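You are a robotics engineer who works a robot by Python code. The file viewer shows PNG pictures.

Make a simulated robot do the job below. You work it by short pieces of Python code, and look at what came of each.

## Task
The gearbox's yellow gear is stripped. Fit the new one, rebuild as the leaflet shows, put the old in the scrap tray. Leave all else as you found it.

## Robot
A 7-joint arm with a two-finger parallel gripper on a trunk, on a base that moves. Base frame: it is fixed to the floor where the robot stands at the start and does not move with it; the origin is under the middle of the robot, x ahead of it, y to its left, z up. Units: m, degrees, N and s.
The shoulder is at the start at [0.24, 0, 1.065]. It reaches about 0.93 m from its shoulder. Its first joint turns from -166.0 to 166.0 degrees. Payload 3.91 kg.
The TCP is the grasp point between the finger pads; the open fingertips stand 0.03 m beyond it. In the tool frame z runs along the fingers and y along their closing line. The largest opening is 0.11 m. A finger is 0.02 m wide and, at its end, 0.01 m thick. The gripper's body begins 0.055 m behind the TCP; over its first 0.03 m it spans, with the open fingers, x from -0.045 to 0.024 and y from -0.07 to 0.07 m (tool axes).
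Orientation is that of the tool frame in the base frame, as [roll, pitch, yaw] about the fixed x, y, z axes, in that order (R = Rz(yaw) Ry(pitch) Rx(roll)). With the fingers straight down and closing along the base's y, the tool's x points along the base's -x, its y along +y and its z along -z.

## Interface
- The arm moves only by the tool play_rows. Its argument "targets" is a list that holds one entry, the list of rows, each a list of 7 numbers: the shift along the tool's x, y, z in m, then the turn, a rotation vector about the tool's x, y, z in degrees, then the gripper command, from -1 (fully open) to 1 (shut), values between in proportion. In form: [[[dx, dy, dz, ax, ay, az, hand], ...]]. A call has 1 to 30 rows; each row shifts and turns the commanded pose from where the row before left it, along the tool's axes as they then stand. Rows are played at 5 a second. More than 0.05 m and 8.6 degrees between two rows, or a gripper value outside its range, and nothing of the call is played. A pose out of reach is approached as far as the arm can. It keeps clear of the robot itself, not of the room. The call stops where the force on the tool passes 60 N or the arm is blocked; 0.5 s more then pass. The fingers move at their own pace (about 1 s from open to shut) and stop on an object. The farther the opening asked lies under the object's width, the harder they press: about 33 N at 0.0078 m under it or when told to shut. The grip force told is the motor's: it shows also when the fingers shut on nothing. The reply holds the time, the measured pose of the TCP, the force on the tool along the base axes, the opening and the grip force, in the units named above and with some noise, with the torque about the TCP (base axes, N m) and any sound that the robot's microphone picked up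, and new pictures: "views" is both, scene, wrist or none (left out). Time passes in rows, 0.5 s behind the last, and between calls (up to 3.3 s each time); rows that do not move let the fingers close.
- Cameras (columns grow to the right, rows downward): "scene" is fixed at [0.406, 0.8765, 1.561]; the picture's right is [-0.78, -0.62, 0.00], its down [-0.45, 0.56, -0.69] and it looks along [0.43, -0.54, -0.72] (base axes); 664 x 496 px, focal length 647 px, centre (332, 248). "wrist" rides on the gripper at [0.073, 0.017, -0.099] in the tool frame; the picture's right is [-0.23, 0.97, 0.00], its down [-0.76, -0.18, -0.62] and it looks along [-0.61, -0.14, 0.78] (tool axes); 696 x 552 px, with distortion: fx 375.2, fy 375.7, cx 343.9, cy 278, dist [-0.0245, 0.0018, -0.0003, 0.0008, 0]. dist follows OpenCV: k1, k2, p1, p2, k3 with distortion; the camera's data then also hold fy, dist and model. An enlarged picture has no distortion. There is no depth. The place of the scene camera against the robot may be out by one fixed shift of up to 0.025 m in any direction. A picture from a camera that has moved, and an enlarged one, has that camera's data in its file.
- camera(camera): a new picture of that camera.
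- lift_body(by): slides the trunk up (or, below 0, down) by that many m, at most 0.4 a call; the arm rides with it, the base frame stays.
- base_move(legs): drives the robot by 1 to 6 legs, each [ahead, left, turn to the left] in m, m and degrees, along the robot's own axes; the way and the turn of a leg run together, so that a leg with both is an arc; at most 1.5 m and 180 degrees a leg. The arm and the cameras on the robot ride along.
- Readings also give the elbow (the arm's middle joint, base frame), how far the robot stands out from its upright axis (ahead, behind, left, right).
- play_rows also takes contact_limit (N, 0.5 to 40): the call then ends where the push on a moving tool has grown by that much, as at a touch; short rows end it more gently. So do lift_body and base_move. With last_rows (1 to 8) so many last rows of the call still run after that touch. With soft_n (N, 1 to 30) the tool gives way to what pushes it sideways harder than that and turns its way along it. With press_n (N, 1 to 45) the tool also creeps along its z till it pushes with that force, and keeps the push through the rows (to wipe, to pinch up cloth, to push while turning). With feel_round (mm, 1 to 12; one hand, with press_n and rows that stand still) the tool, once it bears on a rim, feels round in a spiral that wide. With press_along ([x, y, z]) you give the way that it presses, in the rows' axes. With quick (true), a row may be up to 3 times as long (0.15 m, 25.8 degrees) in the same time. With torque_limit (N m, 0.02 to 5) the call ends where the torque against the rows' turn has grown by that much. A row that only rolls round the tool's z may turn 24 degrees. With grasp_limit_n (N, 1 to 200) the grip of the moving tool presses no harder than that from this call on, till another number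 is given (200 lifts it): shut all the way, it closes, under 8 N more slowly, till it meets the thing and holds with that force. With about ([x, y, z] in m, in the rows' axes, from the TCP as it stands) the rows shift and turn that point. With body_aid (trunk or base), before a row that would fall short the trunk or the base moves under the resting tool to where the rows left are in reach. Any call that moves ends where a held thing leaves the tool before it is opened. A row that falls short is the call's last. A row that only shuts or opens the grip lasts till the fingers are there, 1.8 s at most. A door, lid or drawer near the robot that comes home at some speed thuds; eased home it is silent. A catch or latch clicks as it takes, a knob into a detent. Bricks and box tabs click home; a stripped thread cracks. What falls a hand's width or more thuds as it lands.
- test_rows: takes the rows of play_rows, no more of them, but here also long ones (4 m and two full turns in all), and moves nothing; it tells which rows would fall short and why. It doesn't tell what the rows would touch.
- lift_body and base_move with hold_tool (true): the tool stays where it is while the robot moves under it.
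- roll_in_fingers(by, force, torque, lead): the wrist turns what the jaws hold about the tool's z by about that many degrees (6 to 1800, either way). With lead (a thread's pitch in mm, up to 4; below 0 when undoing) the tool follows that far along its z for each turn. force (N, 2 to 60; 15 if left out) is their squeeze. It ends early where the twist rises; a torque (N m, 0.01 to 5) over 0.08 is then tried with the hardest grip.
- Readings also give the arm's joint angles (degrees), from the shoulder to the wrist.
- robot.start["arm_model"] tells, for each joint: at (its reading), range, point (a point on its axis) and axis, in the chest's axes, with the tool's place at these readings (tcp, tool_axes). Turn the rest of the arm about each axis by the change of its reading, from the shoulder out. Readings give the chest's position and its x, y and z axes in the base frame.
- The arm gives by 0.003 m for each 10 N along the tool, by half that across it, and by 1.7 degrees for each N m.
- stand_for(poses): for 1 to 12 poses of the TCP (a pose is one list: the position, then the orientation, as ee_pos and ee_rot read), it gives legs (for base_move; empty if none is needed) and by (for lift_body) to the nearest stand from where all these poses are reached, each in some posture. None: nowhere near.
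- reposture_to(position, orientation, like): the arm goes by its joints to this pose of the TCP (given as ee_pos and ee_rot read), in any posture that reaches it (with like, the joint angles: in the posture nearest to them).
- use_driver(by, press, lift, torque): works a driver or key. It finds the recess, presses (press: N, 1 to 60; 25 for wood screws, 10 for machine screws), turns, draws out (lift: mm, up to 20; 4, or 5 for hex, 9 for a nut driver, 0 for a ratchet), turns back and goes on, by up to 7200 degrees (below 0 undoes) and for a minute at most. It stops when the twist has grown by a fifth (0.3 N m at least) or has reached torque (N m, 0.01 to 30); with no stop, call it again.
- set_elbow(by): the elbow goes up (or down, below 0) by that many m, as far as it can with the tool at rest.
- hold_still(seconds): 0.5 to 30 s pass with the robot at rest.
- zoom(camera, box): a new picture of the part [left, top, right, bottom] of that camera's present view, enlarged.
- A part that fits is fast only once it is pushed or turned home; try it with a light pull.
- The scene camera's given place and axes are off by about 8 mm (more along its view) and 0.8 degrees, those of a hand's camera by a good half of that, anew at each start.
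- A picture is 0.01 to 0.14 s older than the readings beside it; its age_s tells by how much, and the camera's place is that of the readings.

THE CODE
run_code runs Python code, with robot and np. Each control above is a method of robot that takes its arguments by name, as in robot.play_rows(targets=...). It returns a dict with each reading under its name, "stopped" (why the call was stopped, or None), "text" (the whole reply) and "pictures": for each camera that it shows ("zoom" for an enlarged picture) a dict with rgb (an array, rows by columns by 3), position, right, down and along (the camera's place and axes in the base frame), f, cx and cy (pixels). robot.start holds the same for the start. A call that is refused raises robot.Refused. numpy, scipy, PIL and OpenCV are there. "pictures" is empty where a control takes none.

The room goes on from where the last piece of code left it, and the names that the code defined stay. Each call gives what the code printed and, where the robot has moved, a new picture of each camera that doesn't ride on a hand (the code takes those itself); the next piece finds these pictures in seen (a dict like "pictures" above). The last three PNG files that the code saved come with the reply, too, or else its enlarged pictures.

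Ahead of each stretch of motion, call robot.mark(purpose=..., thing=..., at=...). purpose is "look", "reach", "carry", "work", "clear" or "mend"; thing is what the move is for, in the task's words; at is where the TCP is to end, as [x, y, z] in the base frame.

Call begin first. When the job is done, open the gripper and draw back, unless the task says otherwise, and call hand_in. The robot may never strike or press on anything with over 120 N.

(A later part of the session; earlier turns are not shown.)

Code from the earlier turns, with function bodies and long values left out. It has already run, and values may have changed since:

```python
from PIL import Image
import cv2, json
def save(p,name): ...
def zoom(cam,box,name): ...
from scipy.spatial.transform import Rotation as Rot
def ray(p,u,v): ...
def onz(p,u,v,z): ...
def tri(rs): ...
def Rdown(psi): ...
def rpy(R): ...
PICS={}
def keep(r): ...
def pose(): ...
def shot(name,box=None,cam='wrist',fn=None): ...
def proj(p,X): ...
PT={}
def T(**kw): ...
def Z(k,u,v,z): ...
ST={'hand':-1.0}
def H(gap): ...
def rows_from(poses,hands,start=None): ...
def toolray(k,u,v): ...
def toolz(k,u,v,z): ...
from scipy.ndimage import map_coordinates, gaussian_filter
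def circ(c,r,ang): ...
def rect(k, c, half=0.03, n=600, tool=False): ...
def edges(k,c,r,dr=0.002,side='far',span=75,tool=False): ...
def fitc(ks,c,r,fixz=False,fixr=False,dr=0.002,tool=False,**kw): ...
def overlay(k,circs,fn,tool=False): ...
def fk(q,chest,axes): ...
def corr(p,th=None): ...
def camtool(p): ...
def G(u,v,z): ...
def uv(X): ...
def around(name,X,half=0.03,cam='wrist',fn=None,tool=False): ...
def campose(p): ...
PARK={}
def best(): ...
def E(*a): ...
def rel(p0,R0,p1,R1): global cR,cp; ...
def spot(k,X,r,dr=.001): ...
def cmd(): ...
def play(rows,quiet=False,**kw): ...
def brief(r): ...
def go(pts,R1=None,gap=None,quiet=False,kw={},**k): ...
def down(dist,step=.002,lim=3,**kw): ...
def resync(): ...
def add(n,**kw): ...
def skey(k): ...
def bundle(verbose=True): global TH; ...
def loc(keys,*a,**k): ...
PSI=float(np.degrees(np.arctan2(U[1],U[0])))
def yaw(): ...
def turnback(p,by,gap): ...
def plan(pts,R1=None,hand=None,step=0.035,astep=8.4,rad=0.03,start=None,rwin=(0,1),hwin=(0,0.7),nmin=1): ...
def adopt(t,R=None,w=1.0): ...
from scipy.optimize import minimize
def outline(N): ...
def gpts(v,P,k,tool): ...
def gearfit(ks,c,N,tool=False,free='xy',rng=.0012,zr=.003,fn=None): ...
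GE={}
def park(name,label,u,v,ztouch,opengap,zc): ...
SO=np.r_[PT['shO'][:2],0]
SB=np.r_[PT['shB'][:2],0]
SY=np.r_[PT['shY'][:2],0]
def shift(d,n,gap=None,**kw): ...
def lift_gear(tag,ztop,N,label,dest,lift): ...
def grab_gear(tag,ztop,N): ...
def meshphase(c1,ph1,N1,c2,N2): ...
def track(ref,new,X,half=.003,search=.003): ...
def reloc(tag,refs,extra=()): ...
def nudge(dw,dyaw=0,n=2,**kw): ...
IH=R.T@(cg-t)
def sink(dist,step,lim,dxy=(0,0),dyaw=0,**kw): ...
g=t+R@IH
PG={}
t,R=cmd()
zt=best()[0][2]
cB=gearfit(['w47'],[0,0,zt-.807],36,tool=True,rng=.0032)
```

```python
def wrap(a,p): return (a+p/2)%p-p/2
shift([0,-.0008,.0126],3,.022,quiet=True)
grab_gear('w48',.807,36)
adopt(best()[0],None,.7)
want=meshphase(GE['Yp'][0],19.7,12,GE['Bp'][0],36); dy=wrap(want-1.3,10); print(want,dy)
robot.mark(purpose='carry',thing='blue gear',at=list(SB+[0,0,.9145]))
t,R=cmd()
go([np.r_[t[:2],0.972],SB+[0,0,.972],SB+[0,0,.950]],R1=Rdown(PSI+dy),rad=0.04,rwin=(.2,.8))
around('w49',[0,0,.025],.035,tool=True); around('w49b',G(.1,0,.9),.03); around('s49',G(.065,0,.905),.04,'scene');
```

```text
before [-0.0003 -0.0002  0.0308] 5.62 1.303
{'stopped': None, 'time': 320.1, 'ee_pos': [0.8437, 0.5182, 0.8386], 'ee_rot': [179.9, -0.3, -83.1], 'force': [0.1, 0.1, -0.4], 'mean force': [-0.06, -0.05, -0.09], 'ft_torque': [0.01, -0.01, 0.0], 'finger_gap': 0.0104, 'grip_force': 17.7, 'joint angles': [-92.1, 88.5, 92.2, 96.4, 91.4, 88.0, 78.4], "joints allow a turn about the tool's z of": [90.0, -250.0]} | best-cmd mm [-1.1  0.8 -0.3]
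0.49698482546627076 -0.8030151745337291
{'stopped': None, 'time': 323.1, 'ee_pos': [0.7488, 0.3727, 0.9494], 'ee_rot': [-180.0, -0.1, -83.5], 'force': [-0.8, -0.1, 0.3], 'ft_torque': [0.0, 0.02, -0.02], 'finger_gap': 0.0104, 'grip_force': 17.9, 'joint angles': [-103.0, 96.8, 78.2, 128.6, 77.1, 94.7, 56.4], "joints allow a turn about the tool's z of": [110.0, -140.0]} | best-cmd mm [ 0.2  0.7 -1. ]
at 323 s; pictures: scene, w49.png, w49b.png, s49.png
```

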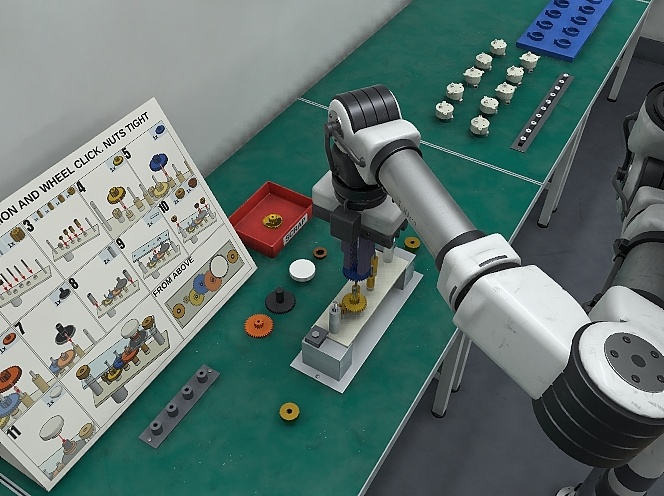

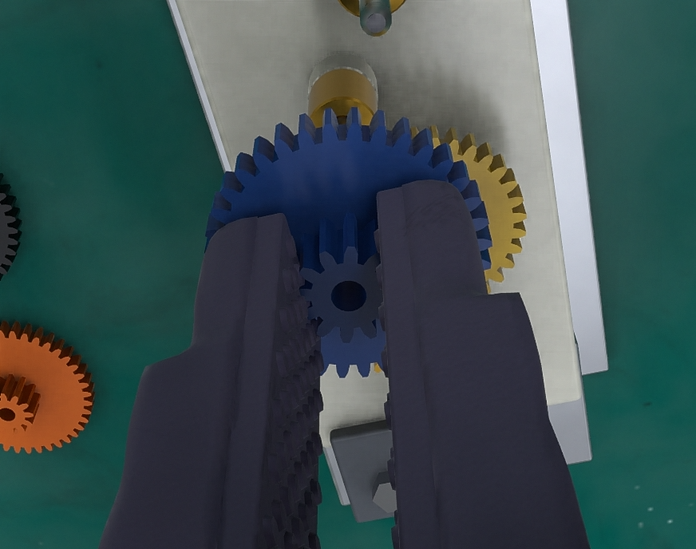

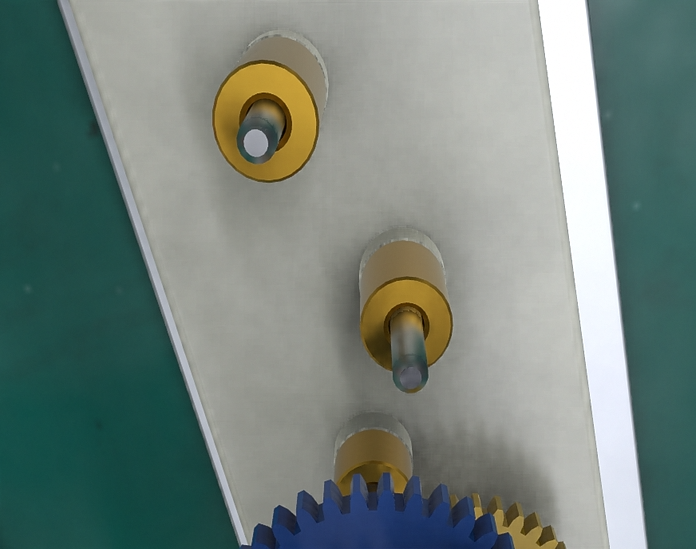

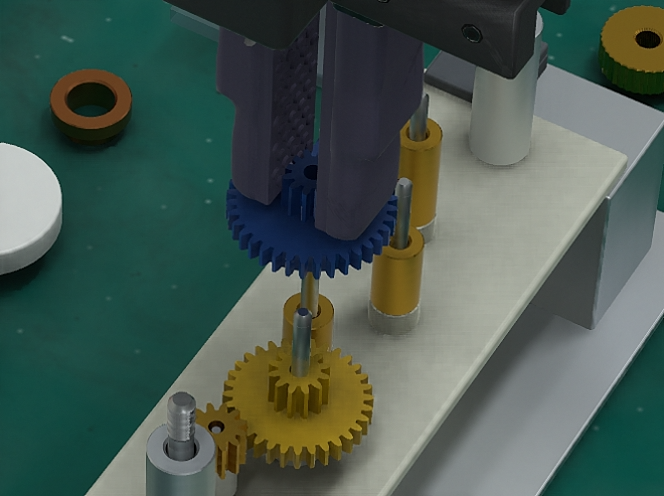

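```python
t,R=loc(['w49','w49b','s49'],[('w49b','shO',(410,376)),('w49b','shK',(255.5,143))],[('s49',-1,1,(314,228)),('s49',-1,-1,(269,205))],.0104)
cg,pg,f=gearfit(['s49','w49'],t+R@np.array([0,0,.03]),36,free='xyz',rng=.0008,zr=.001); IH=R.T@(cg-t); print(cg,pg,f,IH)
y1=gearfit(['s49','w49'],GE['Y'][0],32,free='xyz',rng=0,zr=.001); y2=gearfit(['s49'],GE['Yp'][0],12,rng=.0004); print('yellow',y1,y2)
want=meshphase(GE['Yp'][0],y2[1],12,GE['Bp'][0],36); d=PT['shB']-cg; print(want,d*1e3)
```

```text
loc [0.7483 0.3734 0.9492] [179.9808  -0.2081 -83.5832] shift [-0.5088  0.3477  0.1369] res [ 0.3  0.2  0.1 -0.2  1.  -0.2 -0.6  0.3]
[0.7483 0.3739 0.9191] 0.73 0.964 [-0.0005 -0.0001  0.0301]
yellow (array([0.7364, 0.3927, 0.8782]), 2.85, 1.253) (array([0.7365, 0.3927, 0.8871]), 19.66, 1.412)
0.5103181587996062 [  0.3209  -1.5126 -12.1699]
at 323 s; pictures: none, as the robot has not moved
```

```python
nudge([d[0]*.85,d[1]*.85,-.005],wrap(want-pg,10),quiet=True)
around('s50',G(.065,0,.905),.04,'scene',fn=False)
t,R=reloc('w50',[('w49b','shO'),('w49b','shK')],['s50'])
g=t+R@IH; d=PT['shB']-g; print('offset',d*1e3, gearfit(['s50'],g,36))
if np.hypot(d[0],d[1])<.001:
    r=sink(g[2]-.895,.002,4,d[:2]*.6)
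    around('s51',G(.065,0,.895),.04,'scene'); around('w51',[0,0,.025],.035,tool=True)
    t,R=reloc('w51',[('w49b','shO'),('w49b','shK')],['s51','w51']); g=t+R@IH; print(g,'offset',(PT['shB']-g)*1e3, gearfit(['s51'],g,36))
```

```text
shO 0.78; shK 0.89; loc [0.7486 0.3717 0.9446] [179.997   -0.3237 -84.1306] shift [-0.4347 -0.1607 -0.218 ] res [ 0.  -0.3  0.1  0.2]
offset [ 0.0222  0.2665 -7.6023] (array([0.7485, 0.3725, 0.9145]), 0.07, 0.844)
{'stopped': None, 'time': 326.2, 'ee_pos': [0.7492, 0.3721, 0.9253], 'ee_rot': [-180.0, -0.3, -84.1], 'force': [-0.5, 0.1, 0.2], 'ft_torque': [0.0, 0.01, 0.01], 'finger_gap': 0.0104, 'grip_force': 18.5, 'joint angles': [-102.9, 95.2, 81.5, 129.6, 80.4, 93.0, 56.4], "joints allow a turn about the tool's z of": [110.0, -190.0]} | best-cmd mm [ 0.1  1.  -0.3]
shO 0.44; shK 0.58; loc [0.7488 0.3721 0.9264] [179.9993  -0.2945 -84.138 ] shift [-0.1869 -0.0996  1.2204] res [-0.1  2.6  0.2 -2.2]
[0.7488 0.3725 0.8963] offset [-0.2132 -0.1102 10.5733] (array([0.7481, 0.3736, 0.8963]), 0.25, 0.974)
at 326 s; pictures: scene, s51.png, w51.png
```

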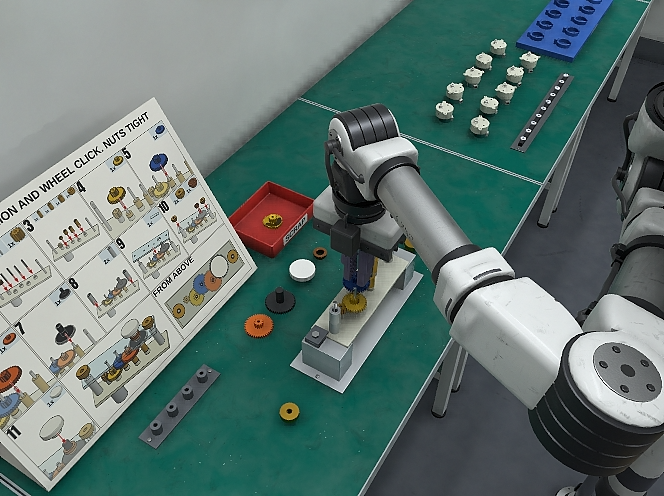

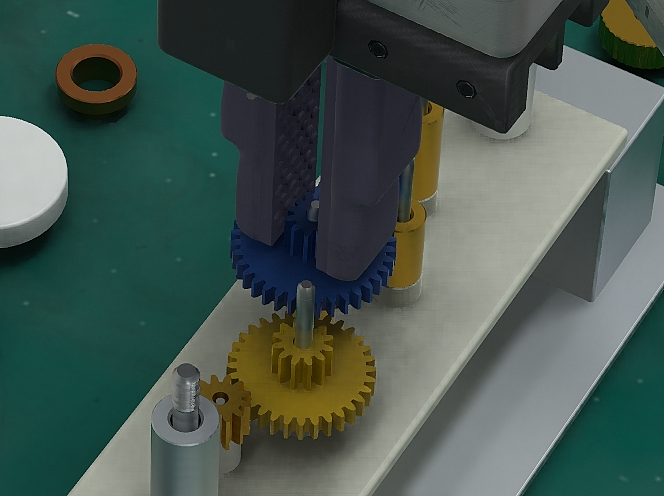

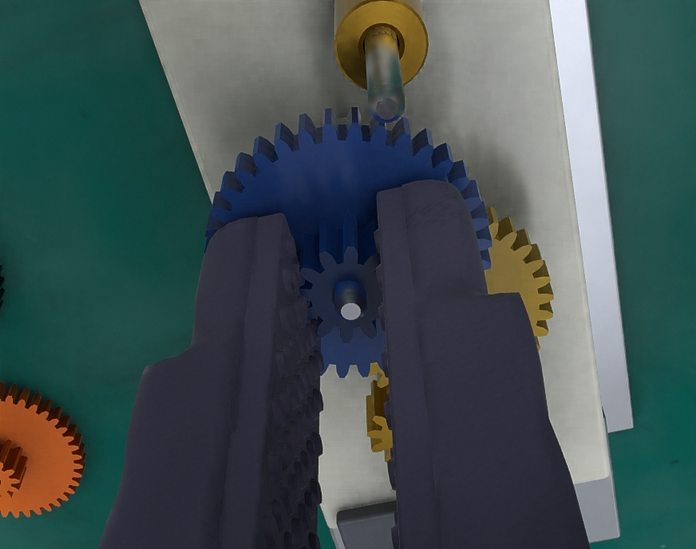

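```python
r=sink(.0135,.0015,3.5,(-.0001,0))
around('s52',G(.065,0,.89),.04,'scene'); around('w52',[0,0,.025],.035,tool=True)
t,R=reloc('w52',[('w36','shO'),('w36','shB')],['s52','w52']); g=t+R@IH; print(g,gearfit(['s52','w52'],g,36,free='xyz',rng=.0004,zr=.001))
```

```text
{'stopped': "stopped in row 9: the force on the tool changed by as much as was asked; the commanded pose now lies on the row's line, as far along as the tool got", 'time': 328.5, 'ee_pos': [0.7488, 0.3722, 0.916], 'ee_rot': [-180.0, -0.3, -84.1], 'force': [-0.3, -1.0, 0.7], 'ft_torque': [0.01, 0.01, -0.03], 'finger_gap': 0.0104, 'grip_force': 17.8, 'joint angles': [-103.0, 94.7, 82.8, 129.9, 81.6, 92.3, 56.4], "joints allow a turn about the tool's z of": [110.0, -210.0]} | best-cmd mm [-0.4  0.6  0. ]
shO 0.54; shB 0.54; loc [0.7486 0.3718 0.9154] [-179.9783   -0.3027  -84.1177] shift [ 0.2072 -0.0037 -0.2051] res [-0.   0.3 -0.1 -0.4]
[0.7486 0.3721 0.8853] (array([0.7486, 0.3723, 0.8851]), 0.17, 0.952)
at 328 s; pictures: scene, s52.png, w52.png
```

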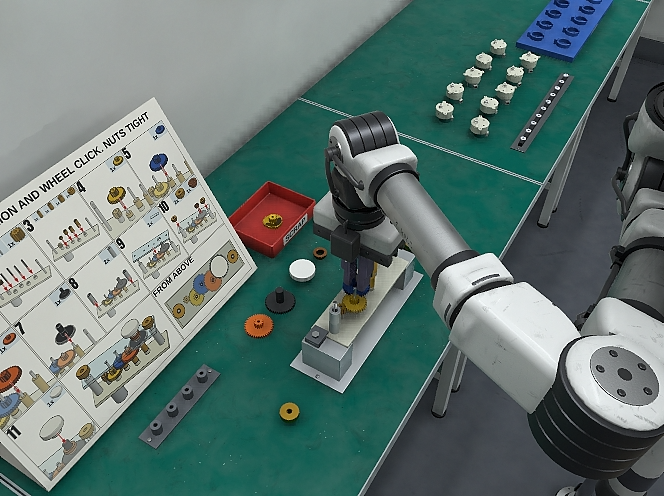

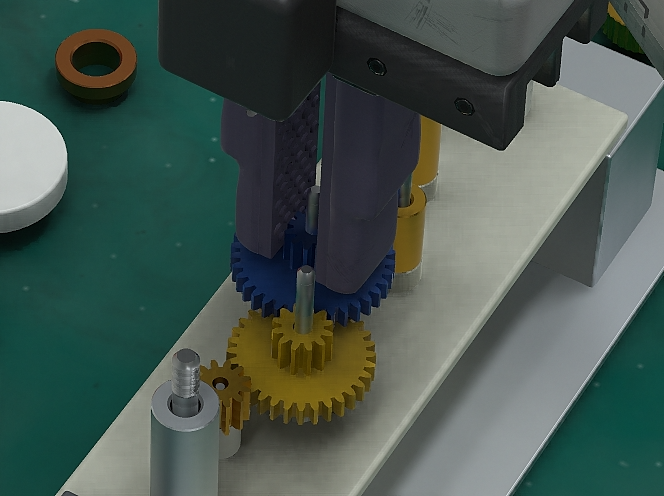

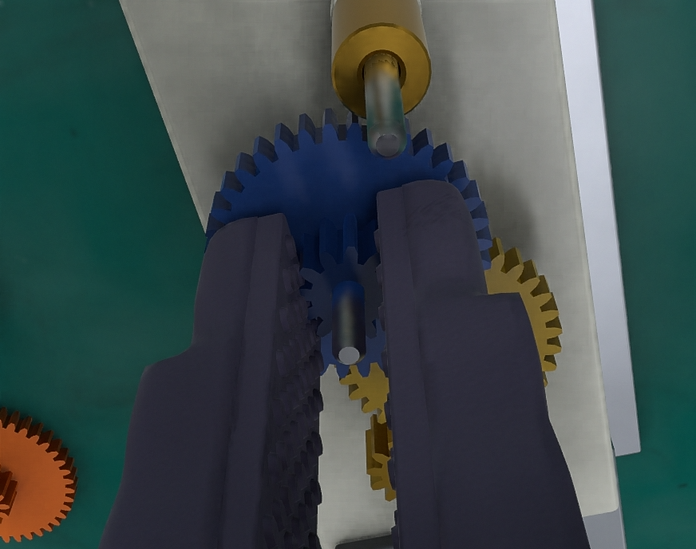

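```python
adopt(t,R,.5)
robot.mark(purpose='clear',thing='blue gear',at=list(SB+[0,0,.96]))
play([[0,0,0,0,0,0,H(.025)]],quiet=True)
robot.mark(purpose='reach',thing='orange gear',at=list(PG['O']+[0,0,.837]))
t,R=cmd()
go([np.r_[t[:2],0.966],PG['O']+[0,0,.966],PG['O']+[0,0,.851]],rad=0.028)
around('w53',[0,0,.04],.03,tool=True,fn=False); zt=best()[0][2]
c,ph,f=gearfit(['w53'],[0,0,zt-.807],40,tool=True,rng=.0032); print(c,ph,f); assert f>1.1
shift([c[0]*.8,c[1]*.8,c[2]-.0295],3,.022,quiet=True)
grab_gear('w54',.807,40)
adopt(best()[0],None,.7)
want=meshphase(GE['Bp'][0],20.1,12,GE['Op'][0],40); dy=wrap(want-2.4,9); print(want,dy)
robot.mark(purpose='carry',thing='orange gear',at=list(SO+[0,0,.922]))
t,R=cmd()
go([np.r_[t[:2],0.972],SO+[0,0,.972],SO+[0,0,.950]],R1=Rdown(PSI+dy),rad=0.04,rwin=(.2,.8))
around('w55',[0,0,.025],.035,tool=True); around('w55b',G(.125,0,.9),.035); around('s55',G(.085,0,.905),.04,'scene');
```

```text
{'stopped': None, 'time': 331.8, 'ee_pos': [0.8504, 0.4662, 0.8524], 'ee_rot': [179.9, 0.3, -82.9], 'force': [0.0, -0.6, 0.1], 'ft_torque': [-0.04, 0.03, 0.04], 'finger_gap': 0.0252, 'grip_force': 0.0, 'joint angles': [-90.5, 90.6, 91.9, 103.2, 90.0, 88.2, 70.1], "joints allow a turn about the tool's z of": [100.0, -240.0]} | best-cmd mm [-1.  -0.1  0.9]
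[-0.0012 -0.      0.0449] 4.5 1.676
before [ 0.0005 -0.0003  0.029 ] 4.5 1.376
{'stopped': None, 'time': 334.0, 'ee_pos': [0.8508, 0.4673, 0.8365], 'ee_rot': [179.8, 0.3, -83.0], 'force': [0.2, 0.2, -0.4], 'mean force': [-0.23, -0.11, 0.24], 'ft_torque': [-0.03, 0.0, 0.0], 'finger_gap': 0.0102, 'grip_force': 17.8, 'joint angles': [-90.4, 89.6, 93.3, 102.8, 91.3, 87.1, 70.3], "joints allow a turn about the tool's z of": [100.0, -240.0]} | best-cmd mm [-0.2 -0.1  0.2]
5.186821143081779 2.786821143081779
{'stopped': None, 'time': 337.0, 'ee_pos': [0.7412, 0.3471, 0.9506], 'ee_rot': [179.9, -0.2, -80.1], 'force': [-0.3, -0.1, 0.6], 'ft_torque': [0.02, -0.02, -0.01], 'finger_gap': 0.0102, 'grip_force': 17.8, 'joint angles': [-102.3, 97.8, 77.5, 132.3, 75.6, 93.8, 48.4], "joints allow a turn about the tool's z of": [120.0, -120.0]} | best-cmd mm [-0.7 -0.6  0.2]
at 337 s; pictures: scene, w55.png, w55b.png, s55.png
```

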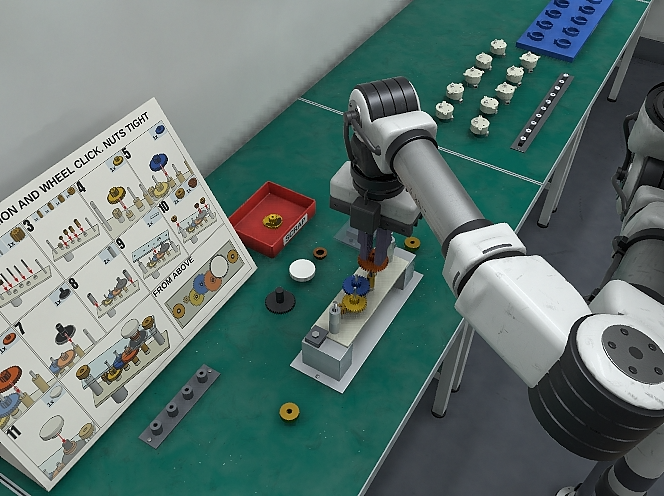

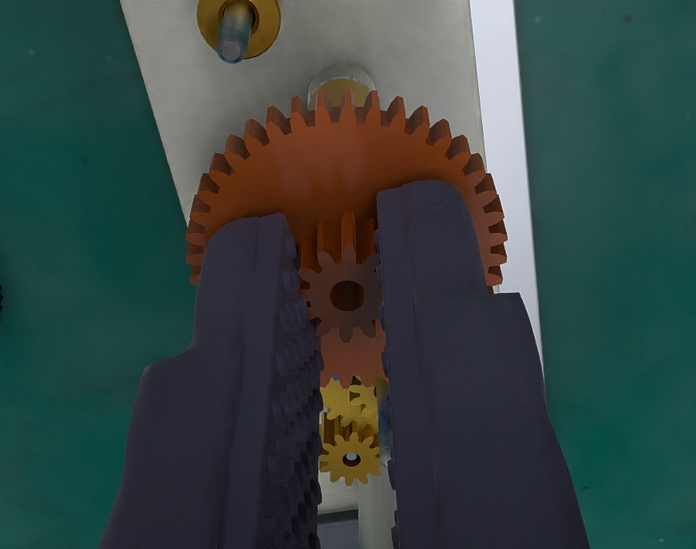

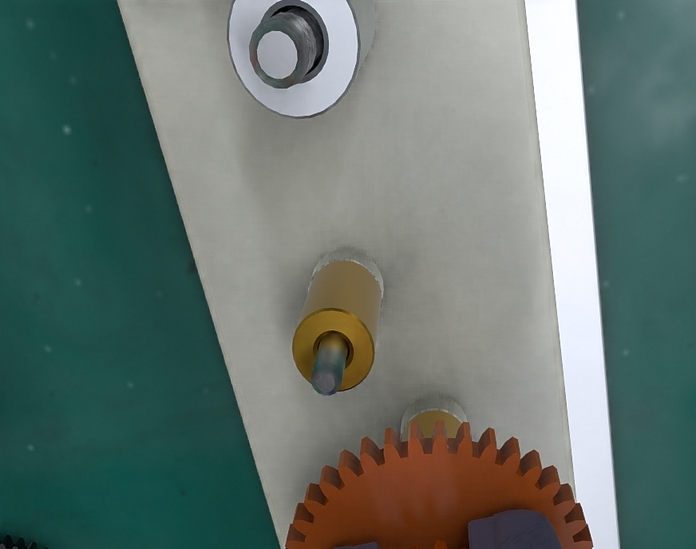

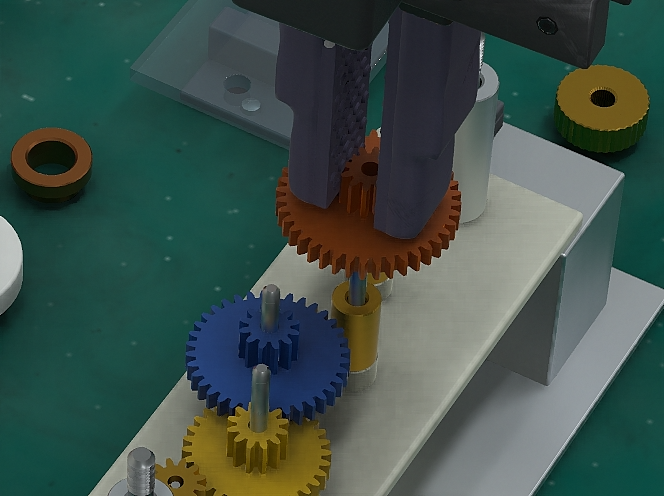

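```python
t,R=loc(['w55','w55b','s55'],[('w55b','studF',(277,54)),('w55b','shK',(325.5,382)),('w55','mot',(351,459))],[('s55',-1,1,(374,228)),('s55',-1,-1,(326,209))],.0102)
cg,pg,f=gearfit(['s55','w55'],t+R@np.array([0,0,.0295]),40,free='xyz',rng=.0008,zr=.001); IH=R.T@(cg-t); print(cg,pg,f,IH)
y1=gearfit(['s55'],GE['B'][0],36,rng=.0004); y2=gearfit(['s55'],GE['Bp'][0],12,rng=.0004); print('blue',y1,y2)
want=meshphase(GE['Bp'][0],y2[1],12,GE['Op'][0],40); d=PT['shO']-cg; print(want,d*1e3)
```

```text
loc [0.7412 0.3466 0.9497] [179.8234  -0.2275 -80.1251] shift [ 0.3764 -0.225  -0.4284] res [-0.4 -0.4  0.2  0.6  0.1 -0.3  0.2 -0.2  0.1 -0.1]
[0.7413 0.3462 0.9207] 5.33 1.148 [ 0.0002 -0.0001  0.0291]
blue (array([0.7488, 0.3723, 0.8851]), 0.22, 1.604) (array([0.7488, 0.3723, 0.894 ]), 20.18, 1.397)
5.1628211430817785 [  0.227    1.1325 -13.7277]
at 337 s; pictures: none, as the robot has not moved
```

```python
nudge([d[0]*.8,d[1]*.8,-.006],0,quiet=True)
around('s56',G(.085,0,.905),.04,'scene',fn=False)
t,R=reloc('w56',[('w55b','studF'),('w55b','shK'),('w55','mot')],['s56'])
g=t+R@IH; d=PT['shO']-g; print('offset',d*1e3, gearfit(['s56'],g,40))
if np.hypot(d[0],d[1])<.001:
    r=sink(g[2]-.892+.003,.0017,3.5,d[:2]*.6)
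    around('s57',G(.085,0,.895),.04,'scene'); around('w57',[0,0,.025],.035,tool=True)
    t,R=reloc('w57',[('w32','shO'),('w32','shK')],['s57','w57']); g=t+R@IH; print(g,gearfit(['s57','w57'],g,40,free='xyz',rng=.0004,zr=.001))
```

```text
studF 0.86; shK 0.94; mot 0.65; loc [0.7423 0.3479 0.9443] [179.8589  -0.1961 -80.1245] shift [-0.1598  0.0812  0.9412] res [-0.  -0.5  0.1  0.4 -0.   0.4]
offset [-0.8342 -0.2178 -8.2776] (array([0.7425, 0.3474, 0.9152]), 5.4, 1.159)
{'stopped': "stopped in row 16: the force on the tool changed by as much as was asked; the commanded pose now lies on the row's line, as far along as the tool got", 'time': 341.5, 'ee_pos': [0.7413, 0.3476, 0.9212], 'ee_rot': [179.9, -0.2, -80.1], 'force': [-0.6, -0.2, 1.4], 'ft_torque': [0.0, 0.01, -0.03], 'finger_gap': 0.0102, 'grip_force': 17.7, 'joint angles': [-102.3, 95.9, 81.7, 133.2, 79.8, 91.9, 48.3], "joints allow a turn about the tool's z of": [120.0, -170.0]} | best-cmd mm [ 0.3 -0.8  0. ]
shO 0.89; shK 0.6; loc [0.7415 0.3478 0.9211] [179.9282  -0.2249 -80.1699] shift [0.0499 0.4839 0.0003] res [-0.5 -0.1  0.4  0.2]
[0.7416 0.3475 0.8921] (array([0.7418, 0.3475, 0.8921]), 5.18, 1.077)
at 342 s; pictures: scene, s57.png, w57.png
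```

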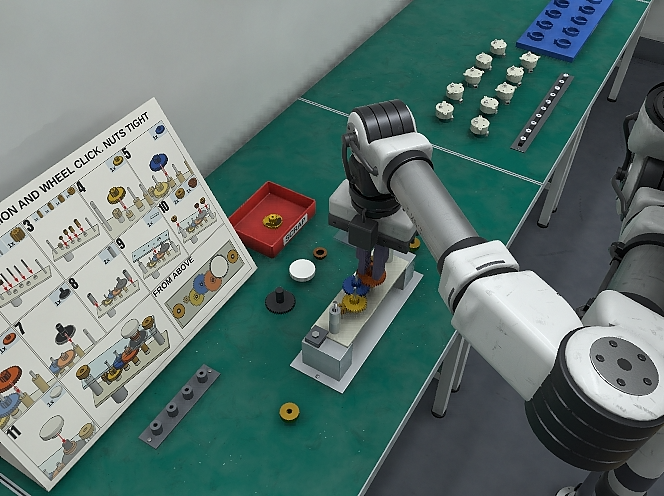

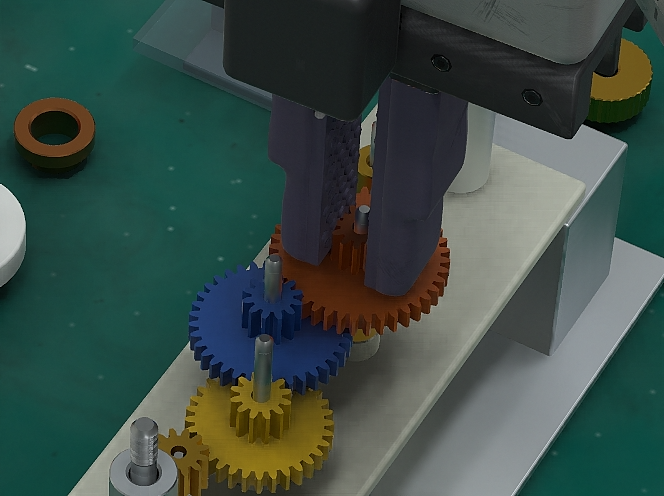

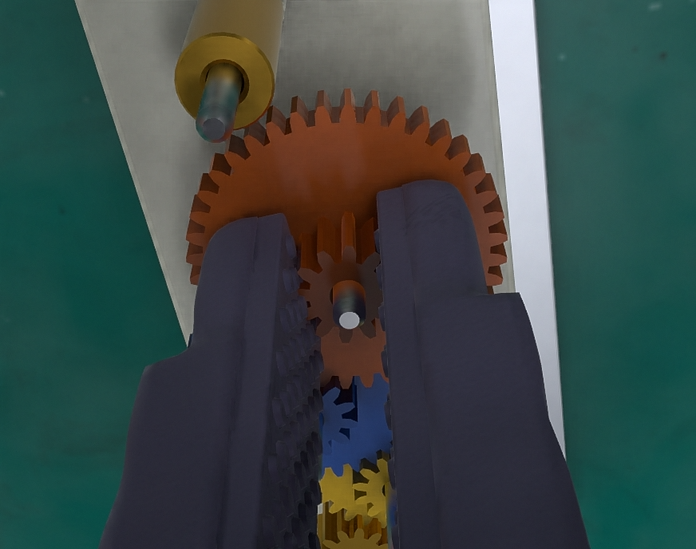

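```python
adopt(t,None,.5); SK=np.r_[PT['shK'][:2],0]
robot.mark(purpose='clear',thing='orange gear',at=list(SO+[0,0,.96]))
play([[0,0,0,0,0,0,H(.025)]],quiet=True)
robot.mark(purpose='reach',thing='black gear',at=list(PG['K']+[0,0,.843]))
t,R=cmd()
go([np.r_[t[:2],0.966],PG['K']+[0,0,.966],PG['K']+[0,0,.862]],rad=0.028)
around('w58',[0,0,.05],.035,tool=True,fn=False); zt=best()[0][2]
c,ph,f=gearfit(['w58'],[0,0,zt-.807],44,tool=True,rng=.0032); print(c,ph,f); assert f>.9
shift([c[0]*.8,c[1]*.8,c[2]-.036],3,.022,quiet=True)
grab_gear('w59',.807,44)
adopt(best()[0],None,.7)
want=meshphase(GE['Op'][0],24.7,12,GE['K'][0],44); dy=wrap(want-3.3,360/44); print(want,dy)
robot.mark(purpose='carry',thing='black gear',at=list(SK+[0,0,.935]))
t,R=cmd()
go([np.r_[t[:2],0.978],SK+[0,0,.978],SK+[0,0,.957]],R1=Rdown(PSI+dy),rad=0.04,rwin=(.2,.8))
around('w60',[0,0,.03],.04,tool=True); around('w60b',G(.155,0,.9),.035); around('s60',G(.1,0,.91),.04,'scene');
```

```text
{'stopped': None, 'time': 344.9, 'ee_pos': [0.8568, 0.4135, 0.8612], 'ee_rot': [179.8, -0.2, -83.0], 'force': [0.1, 0.5, 0.5], 'ft_torque': [-0.03, 0.04, -0.02], 'finger_gap': 0.0254, 'grip_force': 0.0, 'joint angles': [-87.8, 92.1, 91.4, 108.6, 88.3, 88.0, 62.0], "joints allow a turn about the tool's z of": [110.0, -230.0]} | best-cmd mm [-1.  -0.4 -1.4]
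[ 0.     -0.0002  0.0536] 3.7 1.534
before [-0.0012  0.0005  0.0367] 3.75 1.158
{'stopped': None, 'time': 346.9, 'ee_pos': [0.8571, 0.4134, 0.8452], 'ee_rot': [-179.7, 0.1, -83.0], 'force': [-0.8, 0.2, 1.2], 'ft_torque': [0.01, 0.04, 0.01], 'finger_gap': 0.0108, 'grip_force': 14.6, 'joint angles': [-88.0, 91.0, 93.1, 108.8, 90.2, 86.6, 61.9], "joints allow a turn about the tool's z of": [110.0, -230.0]} | best-cmd mm [ 0.1 -0.4  0.8]
0.17383586164982212 -3.1261641383501777
{'stopped': None, 'time': 349.5, 'ee_pos': [0.7545, 0.3229, 0.9547], 'ee_rot': [179.9, 0.0, -85.9], 'force': [0.4, -0.4, -0.5], 'ft_torque': [-0.02, 0.0, -0.01], 'finger_gap': 0.0108, 'grip_force': 17.3, 'joint angles': [-97.9, 98.6, 76.9, 132.3, 74.7, 93.8, 49.7], "joints allow a turn about the tool's z of": [120.0, -100.0]} | best-cmd mm [ 0.3  0.5 -2.4]
at 350 s; pictures: scene, w60.png, w60b.png, s60.png
```

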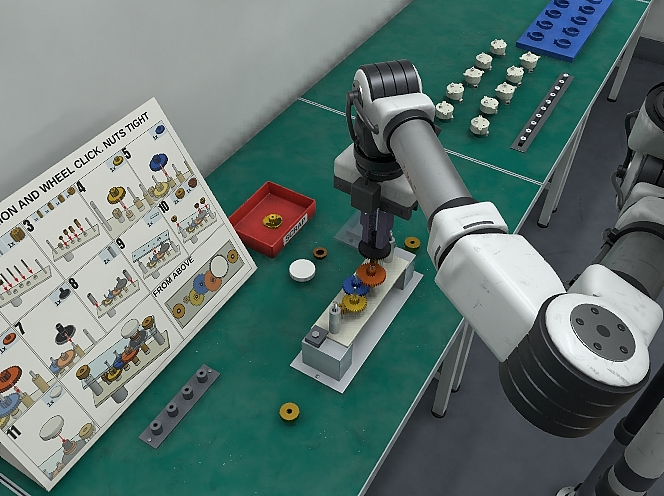

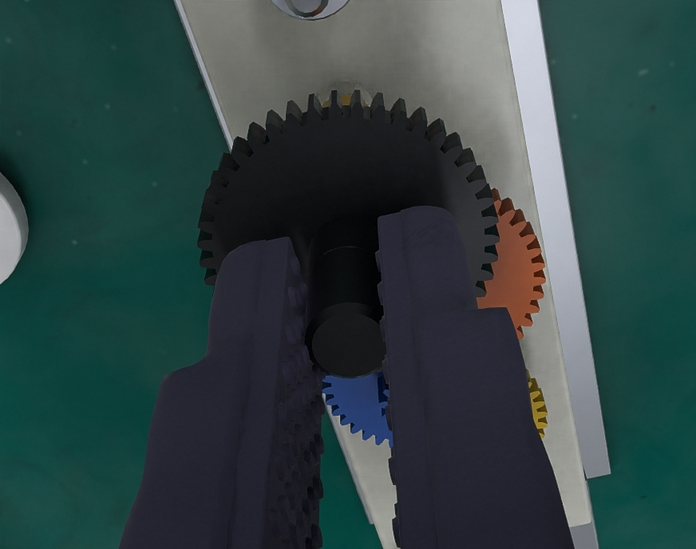

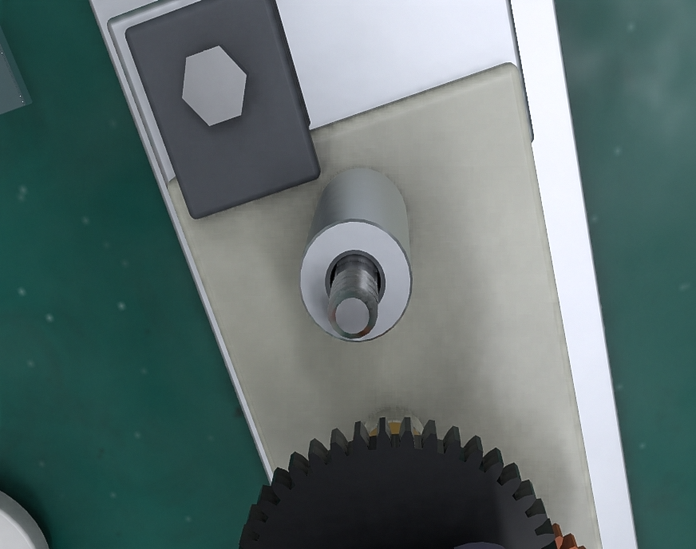

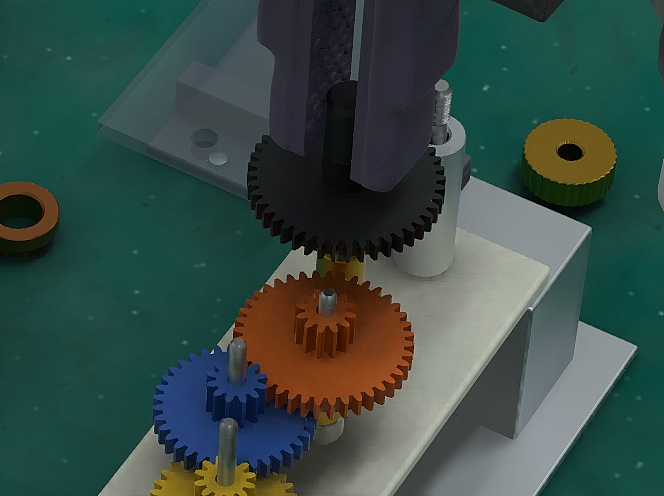

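```python
t,R=loc(['w60','w60b','s60'],[('w60b','studF',(352,316)),('w60b','hexF',(214,85.5)),('w60','plateNR',(610,474))],[('s60',-1,1,(351,179)),('s60',-1,-1,(304,157))],.0108)
cg,pg,f=gearfit(['s60','w60'],t+R@np.array([0,0,.0367]),44,free='xyz',rng=.0008,zr=.001); IH=R.T@(cg-t); print(cg,pg,f,IH)
print('hub top in tool',toolz('w60',346,345,IH[2]-.0256))
y2=gearfit(['s60'],GE['Op'][0],12,rng=.0004); print('orange',y2)
want=meshphase(GE['Op'][0],y2[1],12,GE['K'][0],44); d=PT['shK']-cg; print(want,d*1e3)
```

```text
loc [0.7545 0.3232 0.9555] [179.905    0.0094 -85.8106] shift [-0.4012  0.0018  0.9089] res [-0.1 -0.6 -0.8  0.7  1.2  0.1  0.   0.1 -0.  -0.1]
[0.7546 0.3232 0.9179] 4.08 1.133 [-0.     -0.0001  0.0376]
hub top in tool [-0.0001 -0.0005  0.012 ]
orange (array([0.742 , 0.3475, 0.9009]), 24.66, 1.402)
0.18474495255891732 [  0.0012  -0.5464 -10.9213]
at 350 s; pictures: none, as the robot has not moved
```

```python
print(gearfit(['w60'],IH,44,tool=True,fn='o1.png'),gearfit(['s60'],cg,44,fn='o2.png'))
```

```text
(array([ 0.    , -0.    ,  0.0376]), 8.14, 1.059) (array([0.7547, 0.3233, 0.9179]), 4.19, 1.274)
at 350 s; pictures: o1.png, o2.png
```

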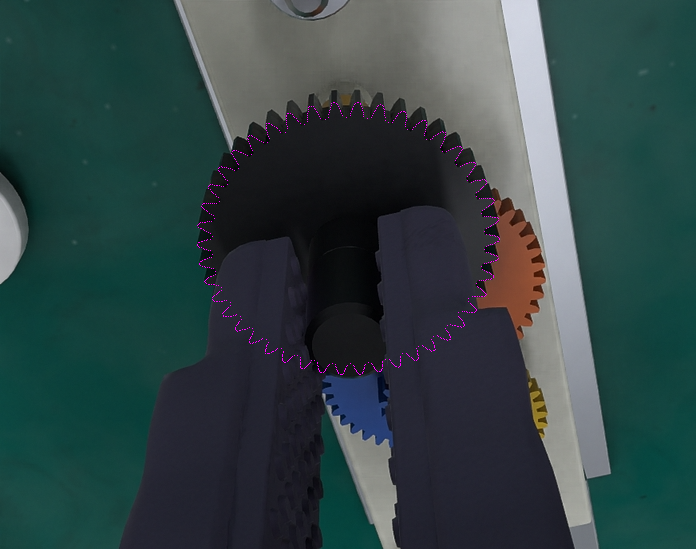

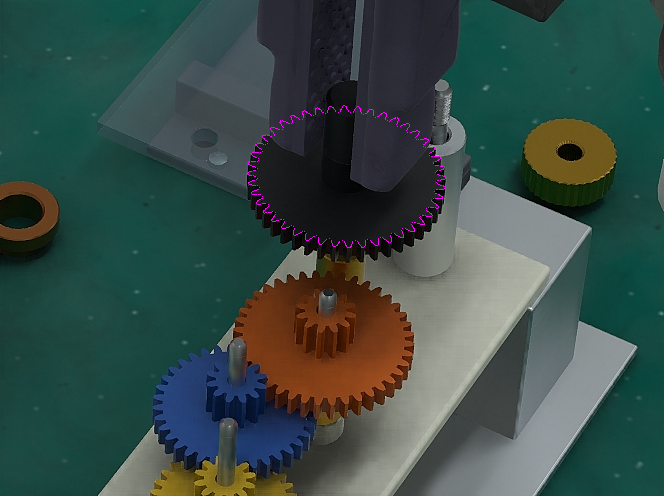

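```python
nudge([d[0]*.8,d[1]*.8,-.003],4.2,quiet=True)
around('s61',G(.1,0,.91),.04,'scene',fn=False)
t,R=reloc('w61',[('w60b','studF'),('w60b','hexF')],['s61'])
around('w61',[0,0,.03],.04,tool=True,fn=False); PICS['w61']['tcp'],PICS['w61']['R']=t,R
g,pg,f=gearfit(['s61','w61'],t+R@IH,44,free='xyz',rng=.0004,zr=.001); print(g,pg,f,t+R@IH)
d=PT['shK']-(t+R@IH); print('offset',d*1e3)
if np.hypot(d[0],d[1])<.001:
    r=sink(g[2]-.899+.003,.0015,3.5,d[:2]*.6,wrap(want-pg,360/44)*.7)
    around('s62',G(.1,0,.9),.04,'scene'); around('w62',[0,0,.03],.04,tool=True)
    t,R=reloc('w62',[('w60b','studF'),('w60b','hexF'),('w27c','shB')],['s62','w62']); g=t+R@IH; print(g,gearfit(['s62','w62'],g,44,free='xyz',rng=.0004,zr=.001),gearfit(['s62'],GE['K'][0],44,free='z'))
```

```text
studF 0.67; hexF 0.96; loc [0.7548 0.3228 0.953 ] [179.9412  -0.0573 -81.9873] shift [-0.6252  0.322  -0.0507] res [-0.1  0.1  0.3 -0. ]
[0.7551 0.3229 0.9153] 7.69 1.056 [0.7549 0.3228 0.9155]
offset [-0.3593 -0.1207 -8.4297]
{'stopped': "stopped in row 13: the force on the tool changed by as much as was asked; the commanded pose now lies on the row's line, as far along as the tool got", 'time': 353.4, 'ee_pos': [0.7549, 0.3227, 0.9374], 'ee_rot': [179.9, 0.0, -81.4], 'force': [-0.1, 0.0, 0.4], 'ft_torque': [0.02, -0.02, 0.0], 'finger_gap': 0.0108, 'grip_force': 18.4, 'joint angles': [-97.9, 97.9, 79.8, 133.2, 77.1, 92.0, 44.9], "joints allow a turn about the tool's z of": [130.0, -130.0]} | best-cmd mm [0.4 0.2 0. ]
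studF 0.51; hexF 0.97; shB 0.34; loc [0.7549 0.3223 0.9371] [179.8925  -0.0146 -81.4355] shift [ 0.2005 -0.0626 -0.2669] res [ 0.  -0.5 -0.1  0.4]
[0.755  0.3223 0.8996] (array([0.755 , 0.3225, 0.8992]), 0.42, 1.138) (array([0.7548, 0.3227, 0.8994]), 0.41, 1.257)
at 353 s; pictures: scene, s62.png, w62.png
```

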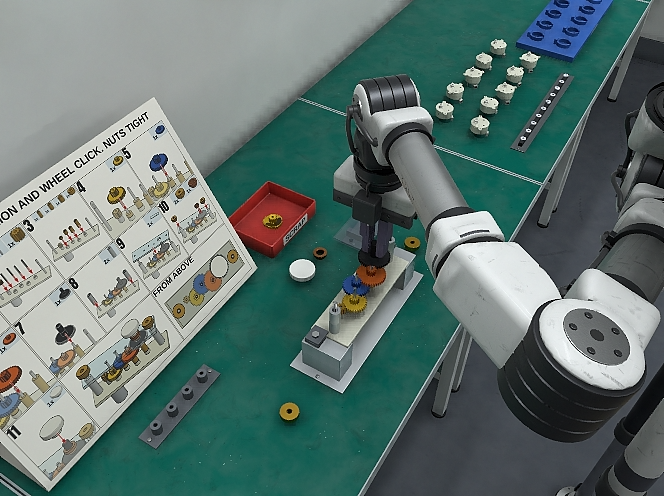

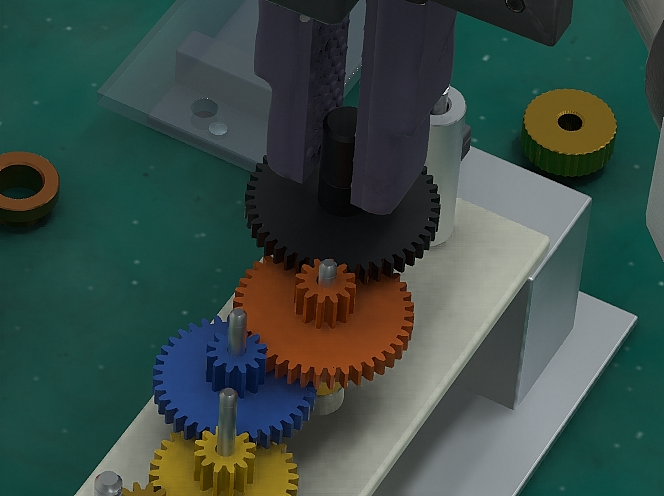

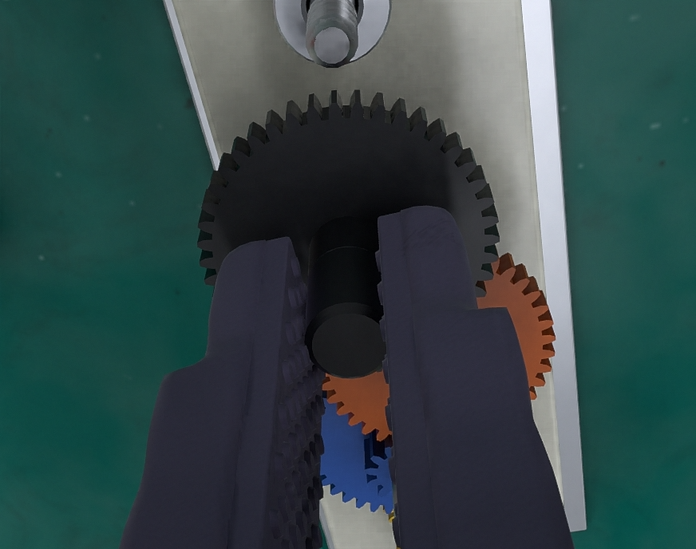

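```python
adopt(t,None,.5)
robot.mark(purpose='clear',thing='black gear',at=list(SK+[0,0,.97]))
play([[0,0,0,0,0,0,H(.028)]],quiet=True)
PC=np.r_[PARK['cover'][:2],0]
robot.mark(purpose='reach',thing='clear cover',at=list(PC+[0,0,.841]))
t,R=cmd()
go([np.r_[t[:2],0.976],PC+[0,0,.976],PC+[0,0,.843]],gap=.074,rad=0.025,hwin=(.1,.6))
shot('w63f'); print(PARK['cover'])
for i,(x,h) in enumerate([(.039,.02),(.013,.02),(-.02,.025)]): around('w63_%d'%i,[x,0,.02],h,tool=True,fn=False if i==1 else None)
```

```text
{'stopped': None, 'time': 357.2, 'ee_pos': [0.8521, 0.1812, 0.8435], 'ee_rot': [-179.7, 0.3, -83.0], 'force': [-0.3, 0.3, 0.1], 'ft_torque': [0.0, 0.01, 0.01], 'finger_gap': 0.0742, 'grip_force': 0.1, 'joint angles': [-66.4, 97.6, 96.9, 125.0, 88.0, 80.2, 24.7], "joints allow a turn about the tool's z of": [140.0, -200.0]} | best-cmd mm [ 0.3  0.4 -0.4]
[0.852  0.1814 0.8408]
at 357 s; pictures: scene, w63f.png, w63_0.png, w63_2.png
```

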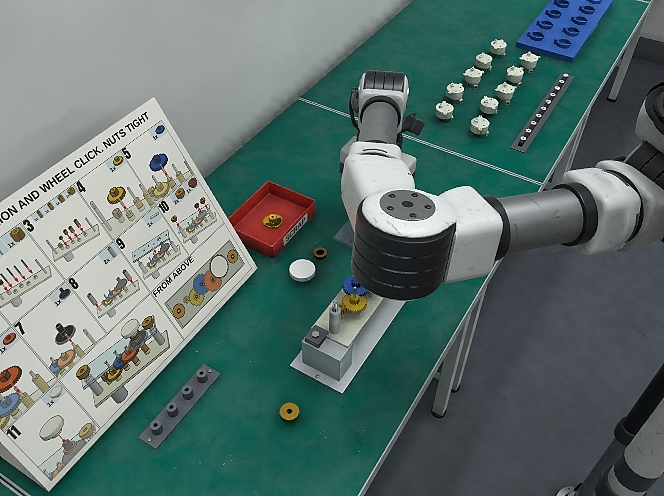

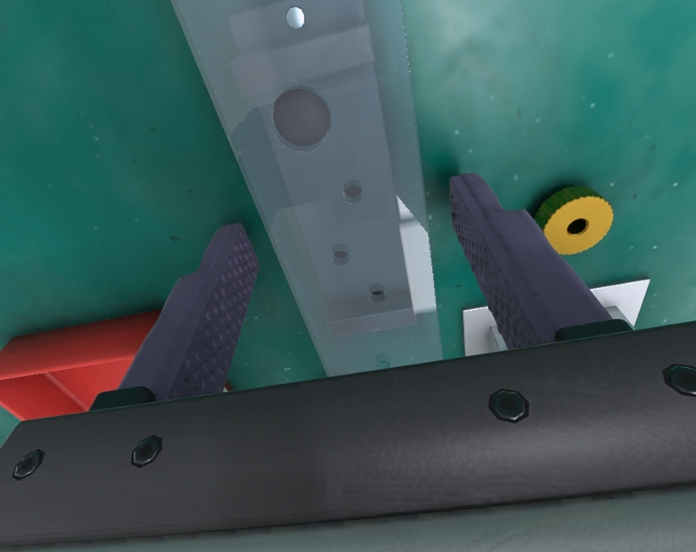

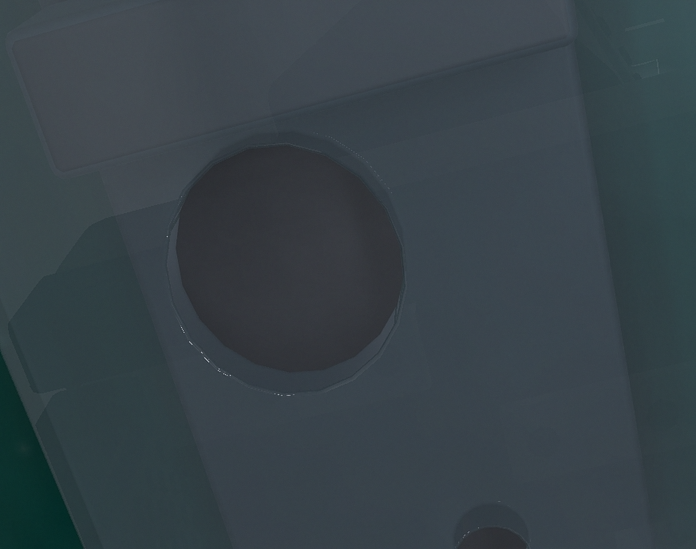

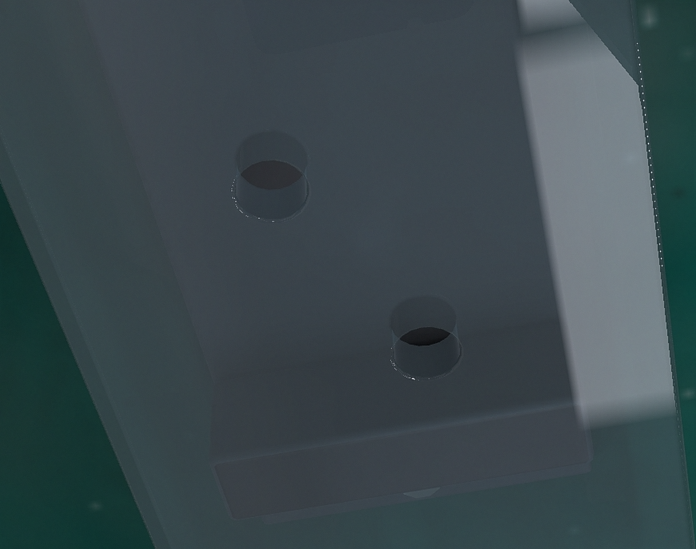

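```python
r=play([[0,0,.002,0,0,0,H(.064)],[0,0,0,0,0,0,1.0]],grasp_limit_n=22)
Rgrab=Rot.from_matrix([pose()[1],E(*campose(shot('tmp',fn=False))[1])]).mean().as_matrix()
HOLES={'K':(.1154,.005,.009),'O':(.0894,-.005,.003),'B':(.0654,.005,.003),'Y':(.0436,-.005,.003),'N':(0,0,.004)}
print({n:uv(PT['sh'+n]) for n in 'KOBY'})
for n,(u,v,rr) in HOLES.items(): around('w64'+n,[u-.076,-v,.02],.016,tool=True,fn=False)
def coverfit(tag,v0,names='KOBY',fn=None):
    D=[]; ang=np.radians(np.arange(0,360,5.))
    for n in names:
        k=tag+n; im=gaussian_filter(np.asarray(PICS[k]['rgb']).astype(np.float32),(1.2,1.2,0)); D.append((n,k,corr(PICS[k]),im))
    def pts(v,n,k,dr,dz):
        u,vv,rr=HOLES[n]; X=circ(np.array([u-.076,-vv,dz]),rr+dr+(v[5] if n=='K' else v[6]),ang)@Rot.from_euler('zy',v[3:5]).as_matrix().T+v[:3]
        return X@PICS[k]['R'].T+PICS[k]['tcp']
    def sc(v):
        s=0
        for n,k,q,im in D:
            a=proj(q,np.concatenate([pts(v,n,k,d,z) for d in(.00015,-.00015) for z in(0,.004)])).astype(np.float32)
            x=cv2.remap(im,a[None,:,0],a[None,:,1],cv2.INTER_LINEAR,borderMode=cv2.BORDER_REPLICATE)[0]; h=len(x)//2; s+=np.sqrt(np.linalg.norm(x[:h]-x[h:],axis=1)+.5).mean()
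        return s/len(D)
    g=np.arange(-.0016,.00161,.0004)
    cand=sorted([(-sc(v),tuple(v)) for v in (np.array(v0)+[x,y,z,0,0,0,0] for x in g for y in g[2:-2] for z in g)])[:4]; out=[]
    u=np.array([1e-3]*3+[.02,.02,.0005,.0005])
    for _,w0 in cand:
        s=minimize(lambda d:-sc(w0+d*u),np.zeros(7),method='Nelder-Mead',options=dict(initial_simplex=np.r_[np.zeros((1,7)),np.eye(7)*.2],xatol=.005,fatol=1e-5)); out.append((s.fun,tuple(w0+s.x*u)))
    f,v=min(out); v=np.array(v)
    if fn:
        ims=[]
        for n,k,q,_ in D:
            im=np.asarray(q['rgb']).astype(np.uint8).copy()
            for a,b in proj(q,np.r_[pts(v,n,k,0,0),pts(v,n,k,0,.004)])[::2]: cv2.circle(im,(int(round(a)),int(round(b))),1,(255,0,255),-1)
            ims.append(im[75:475,148:548])
        Image.fromarray(np.vstack([np.hstack(ims[:2]),np.hstack(ims[2:4])])).save(fn)
    print('cover',v[:3],np.degrees(v[3:5]),v[5:]*1e3,-f); return v
CV=coverfit('w64',[0,0,.019,0,0,0,0],fn='o1.png')
```

```text
{'stopped': None, 'time': 358.7, 'ee_pos': [0.8536, 0.1819, 0.8408], 'ee_rot': [-179.7, 0.3, -83.0], 'force': [0.4, 1.0, -0.7], 'ft_torque': [0.0, -0.02, 0.01], 'finger_gap': 0.0557, 'grip_force': 19.5, 'joint angles': [-66.4, 97.4, 97.2, 125.0, 88.2, 80.0, 24.7], "joints allow a turn about the tool's z of": [140.0, -200.0]} | best-cmd mm [ 0.7  1.1 -0.1]
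{'K': array([0.1154, 0.0049, 0.907 ]), 'O': array([ 0.0893, -0.005 ,  0.907 ]), 'B': array([0.0654, 0.005 , 0.9069]), 'Y': array([ 0.0435, -0.0049,  0.9068])}
cover [0.0012 0.0001 0.0176] [0.3364 1.2297] [-0.3404  0.1288] 3.3718976974487305
at 359 s; pictures: scene, o1.png
```

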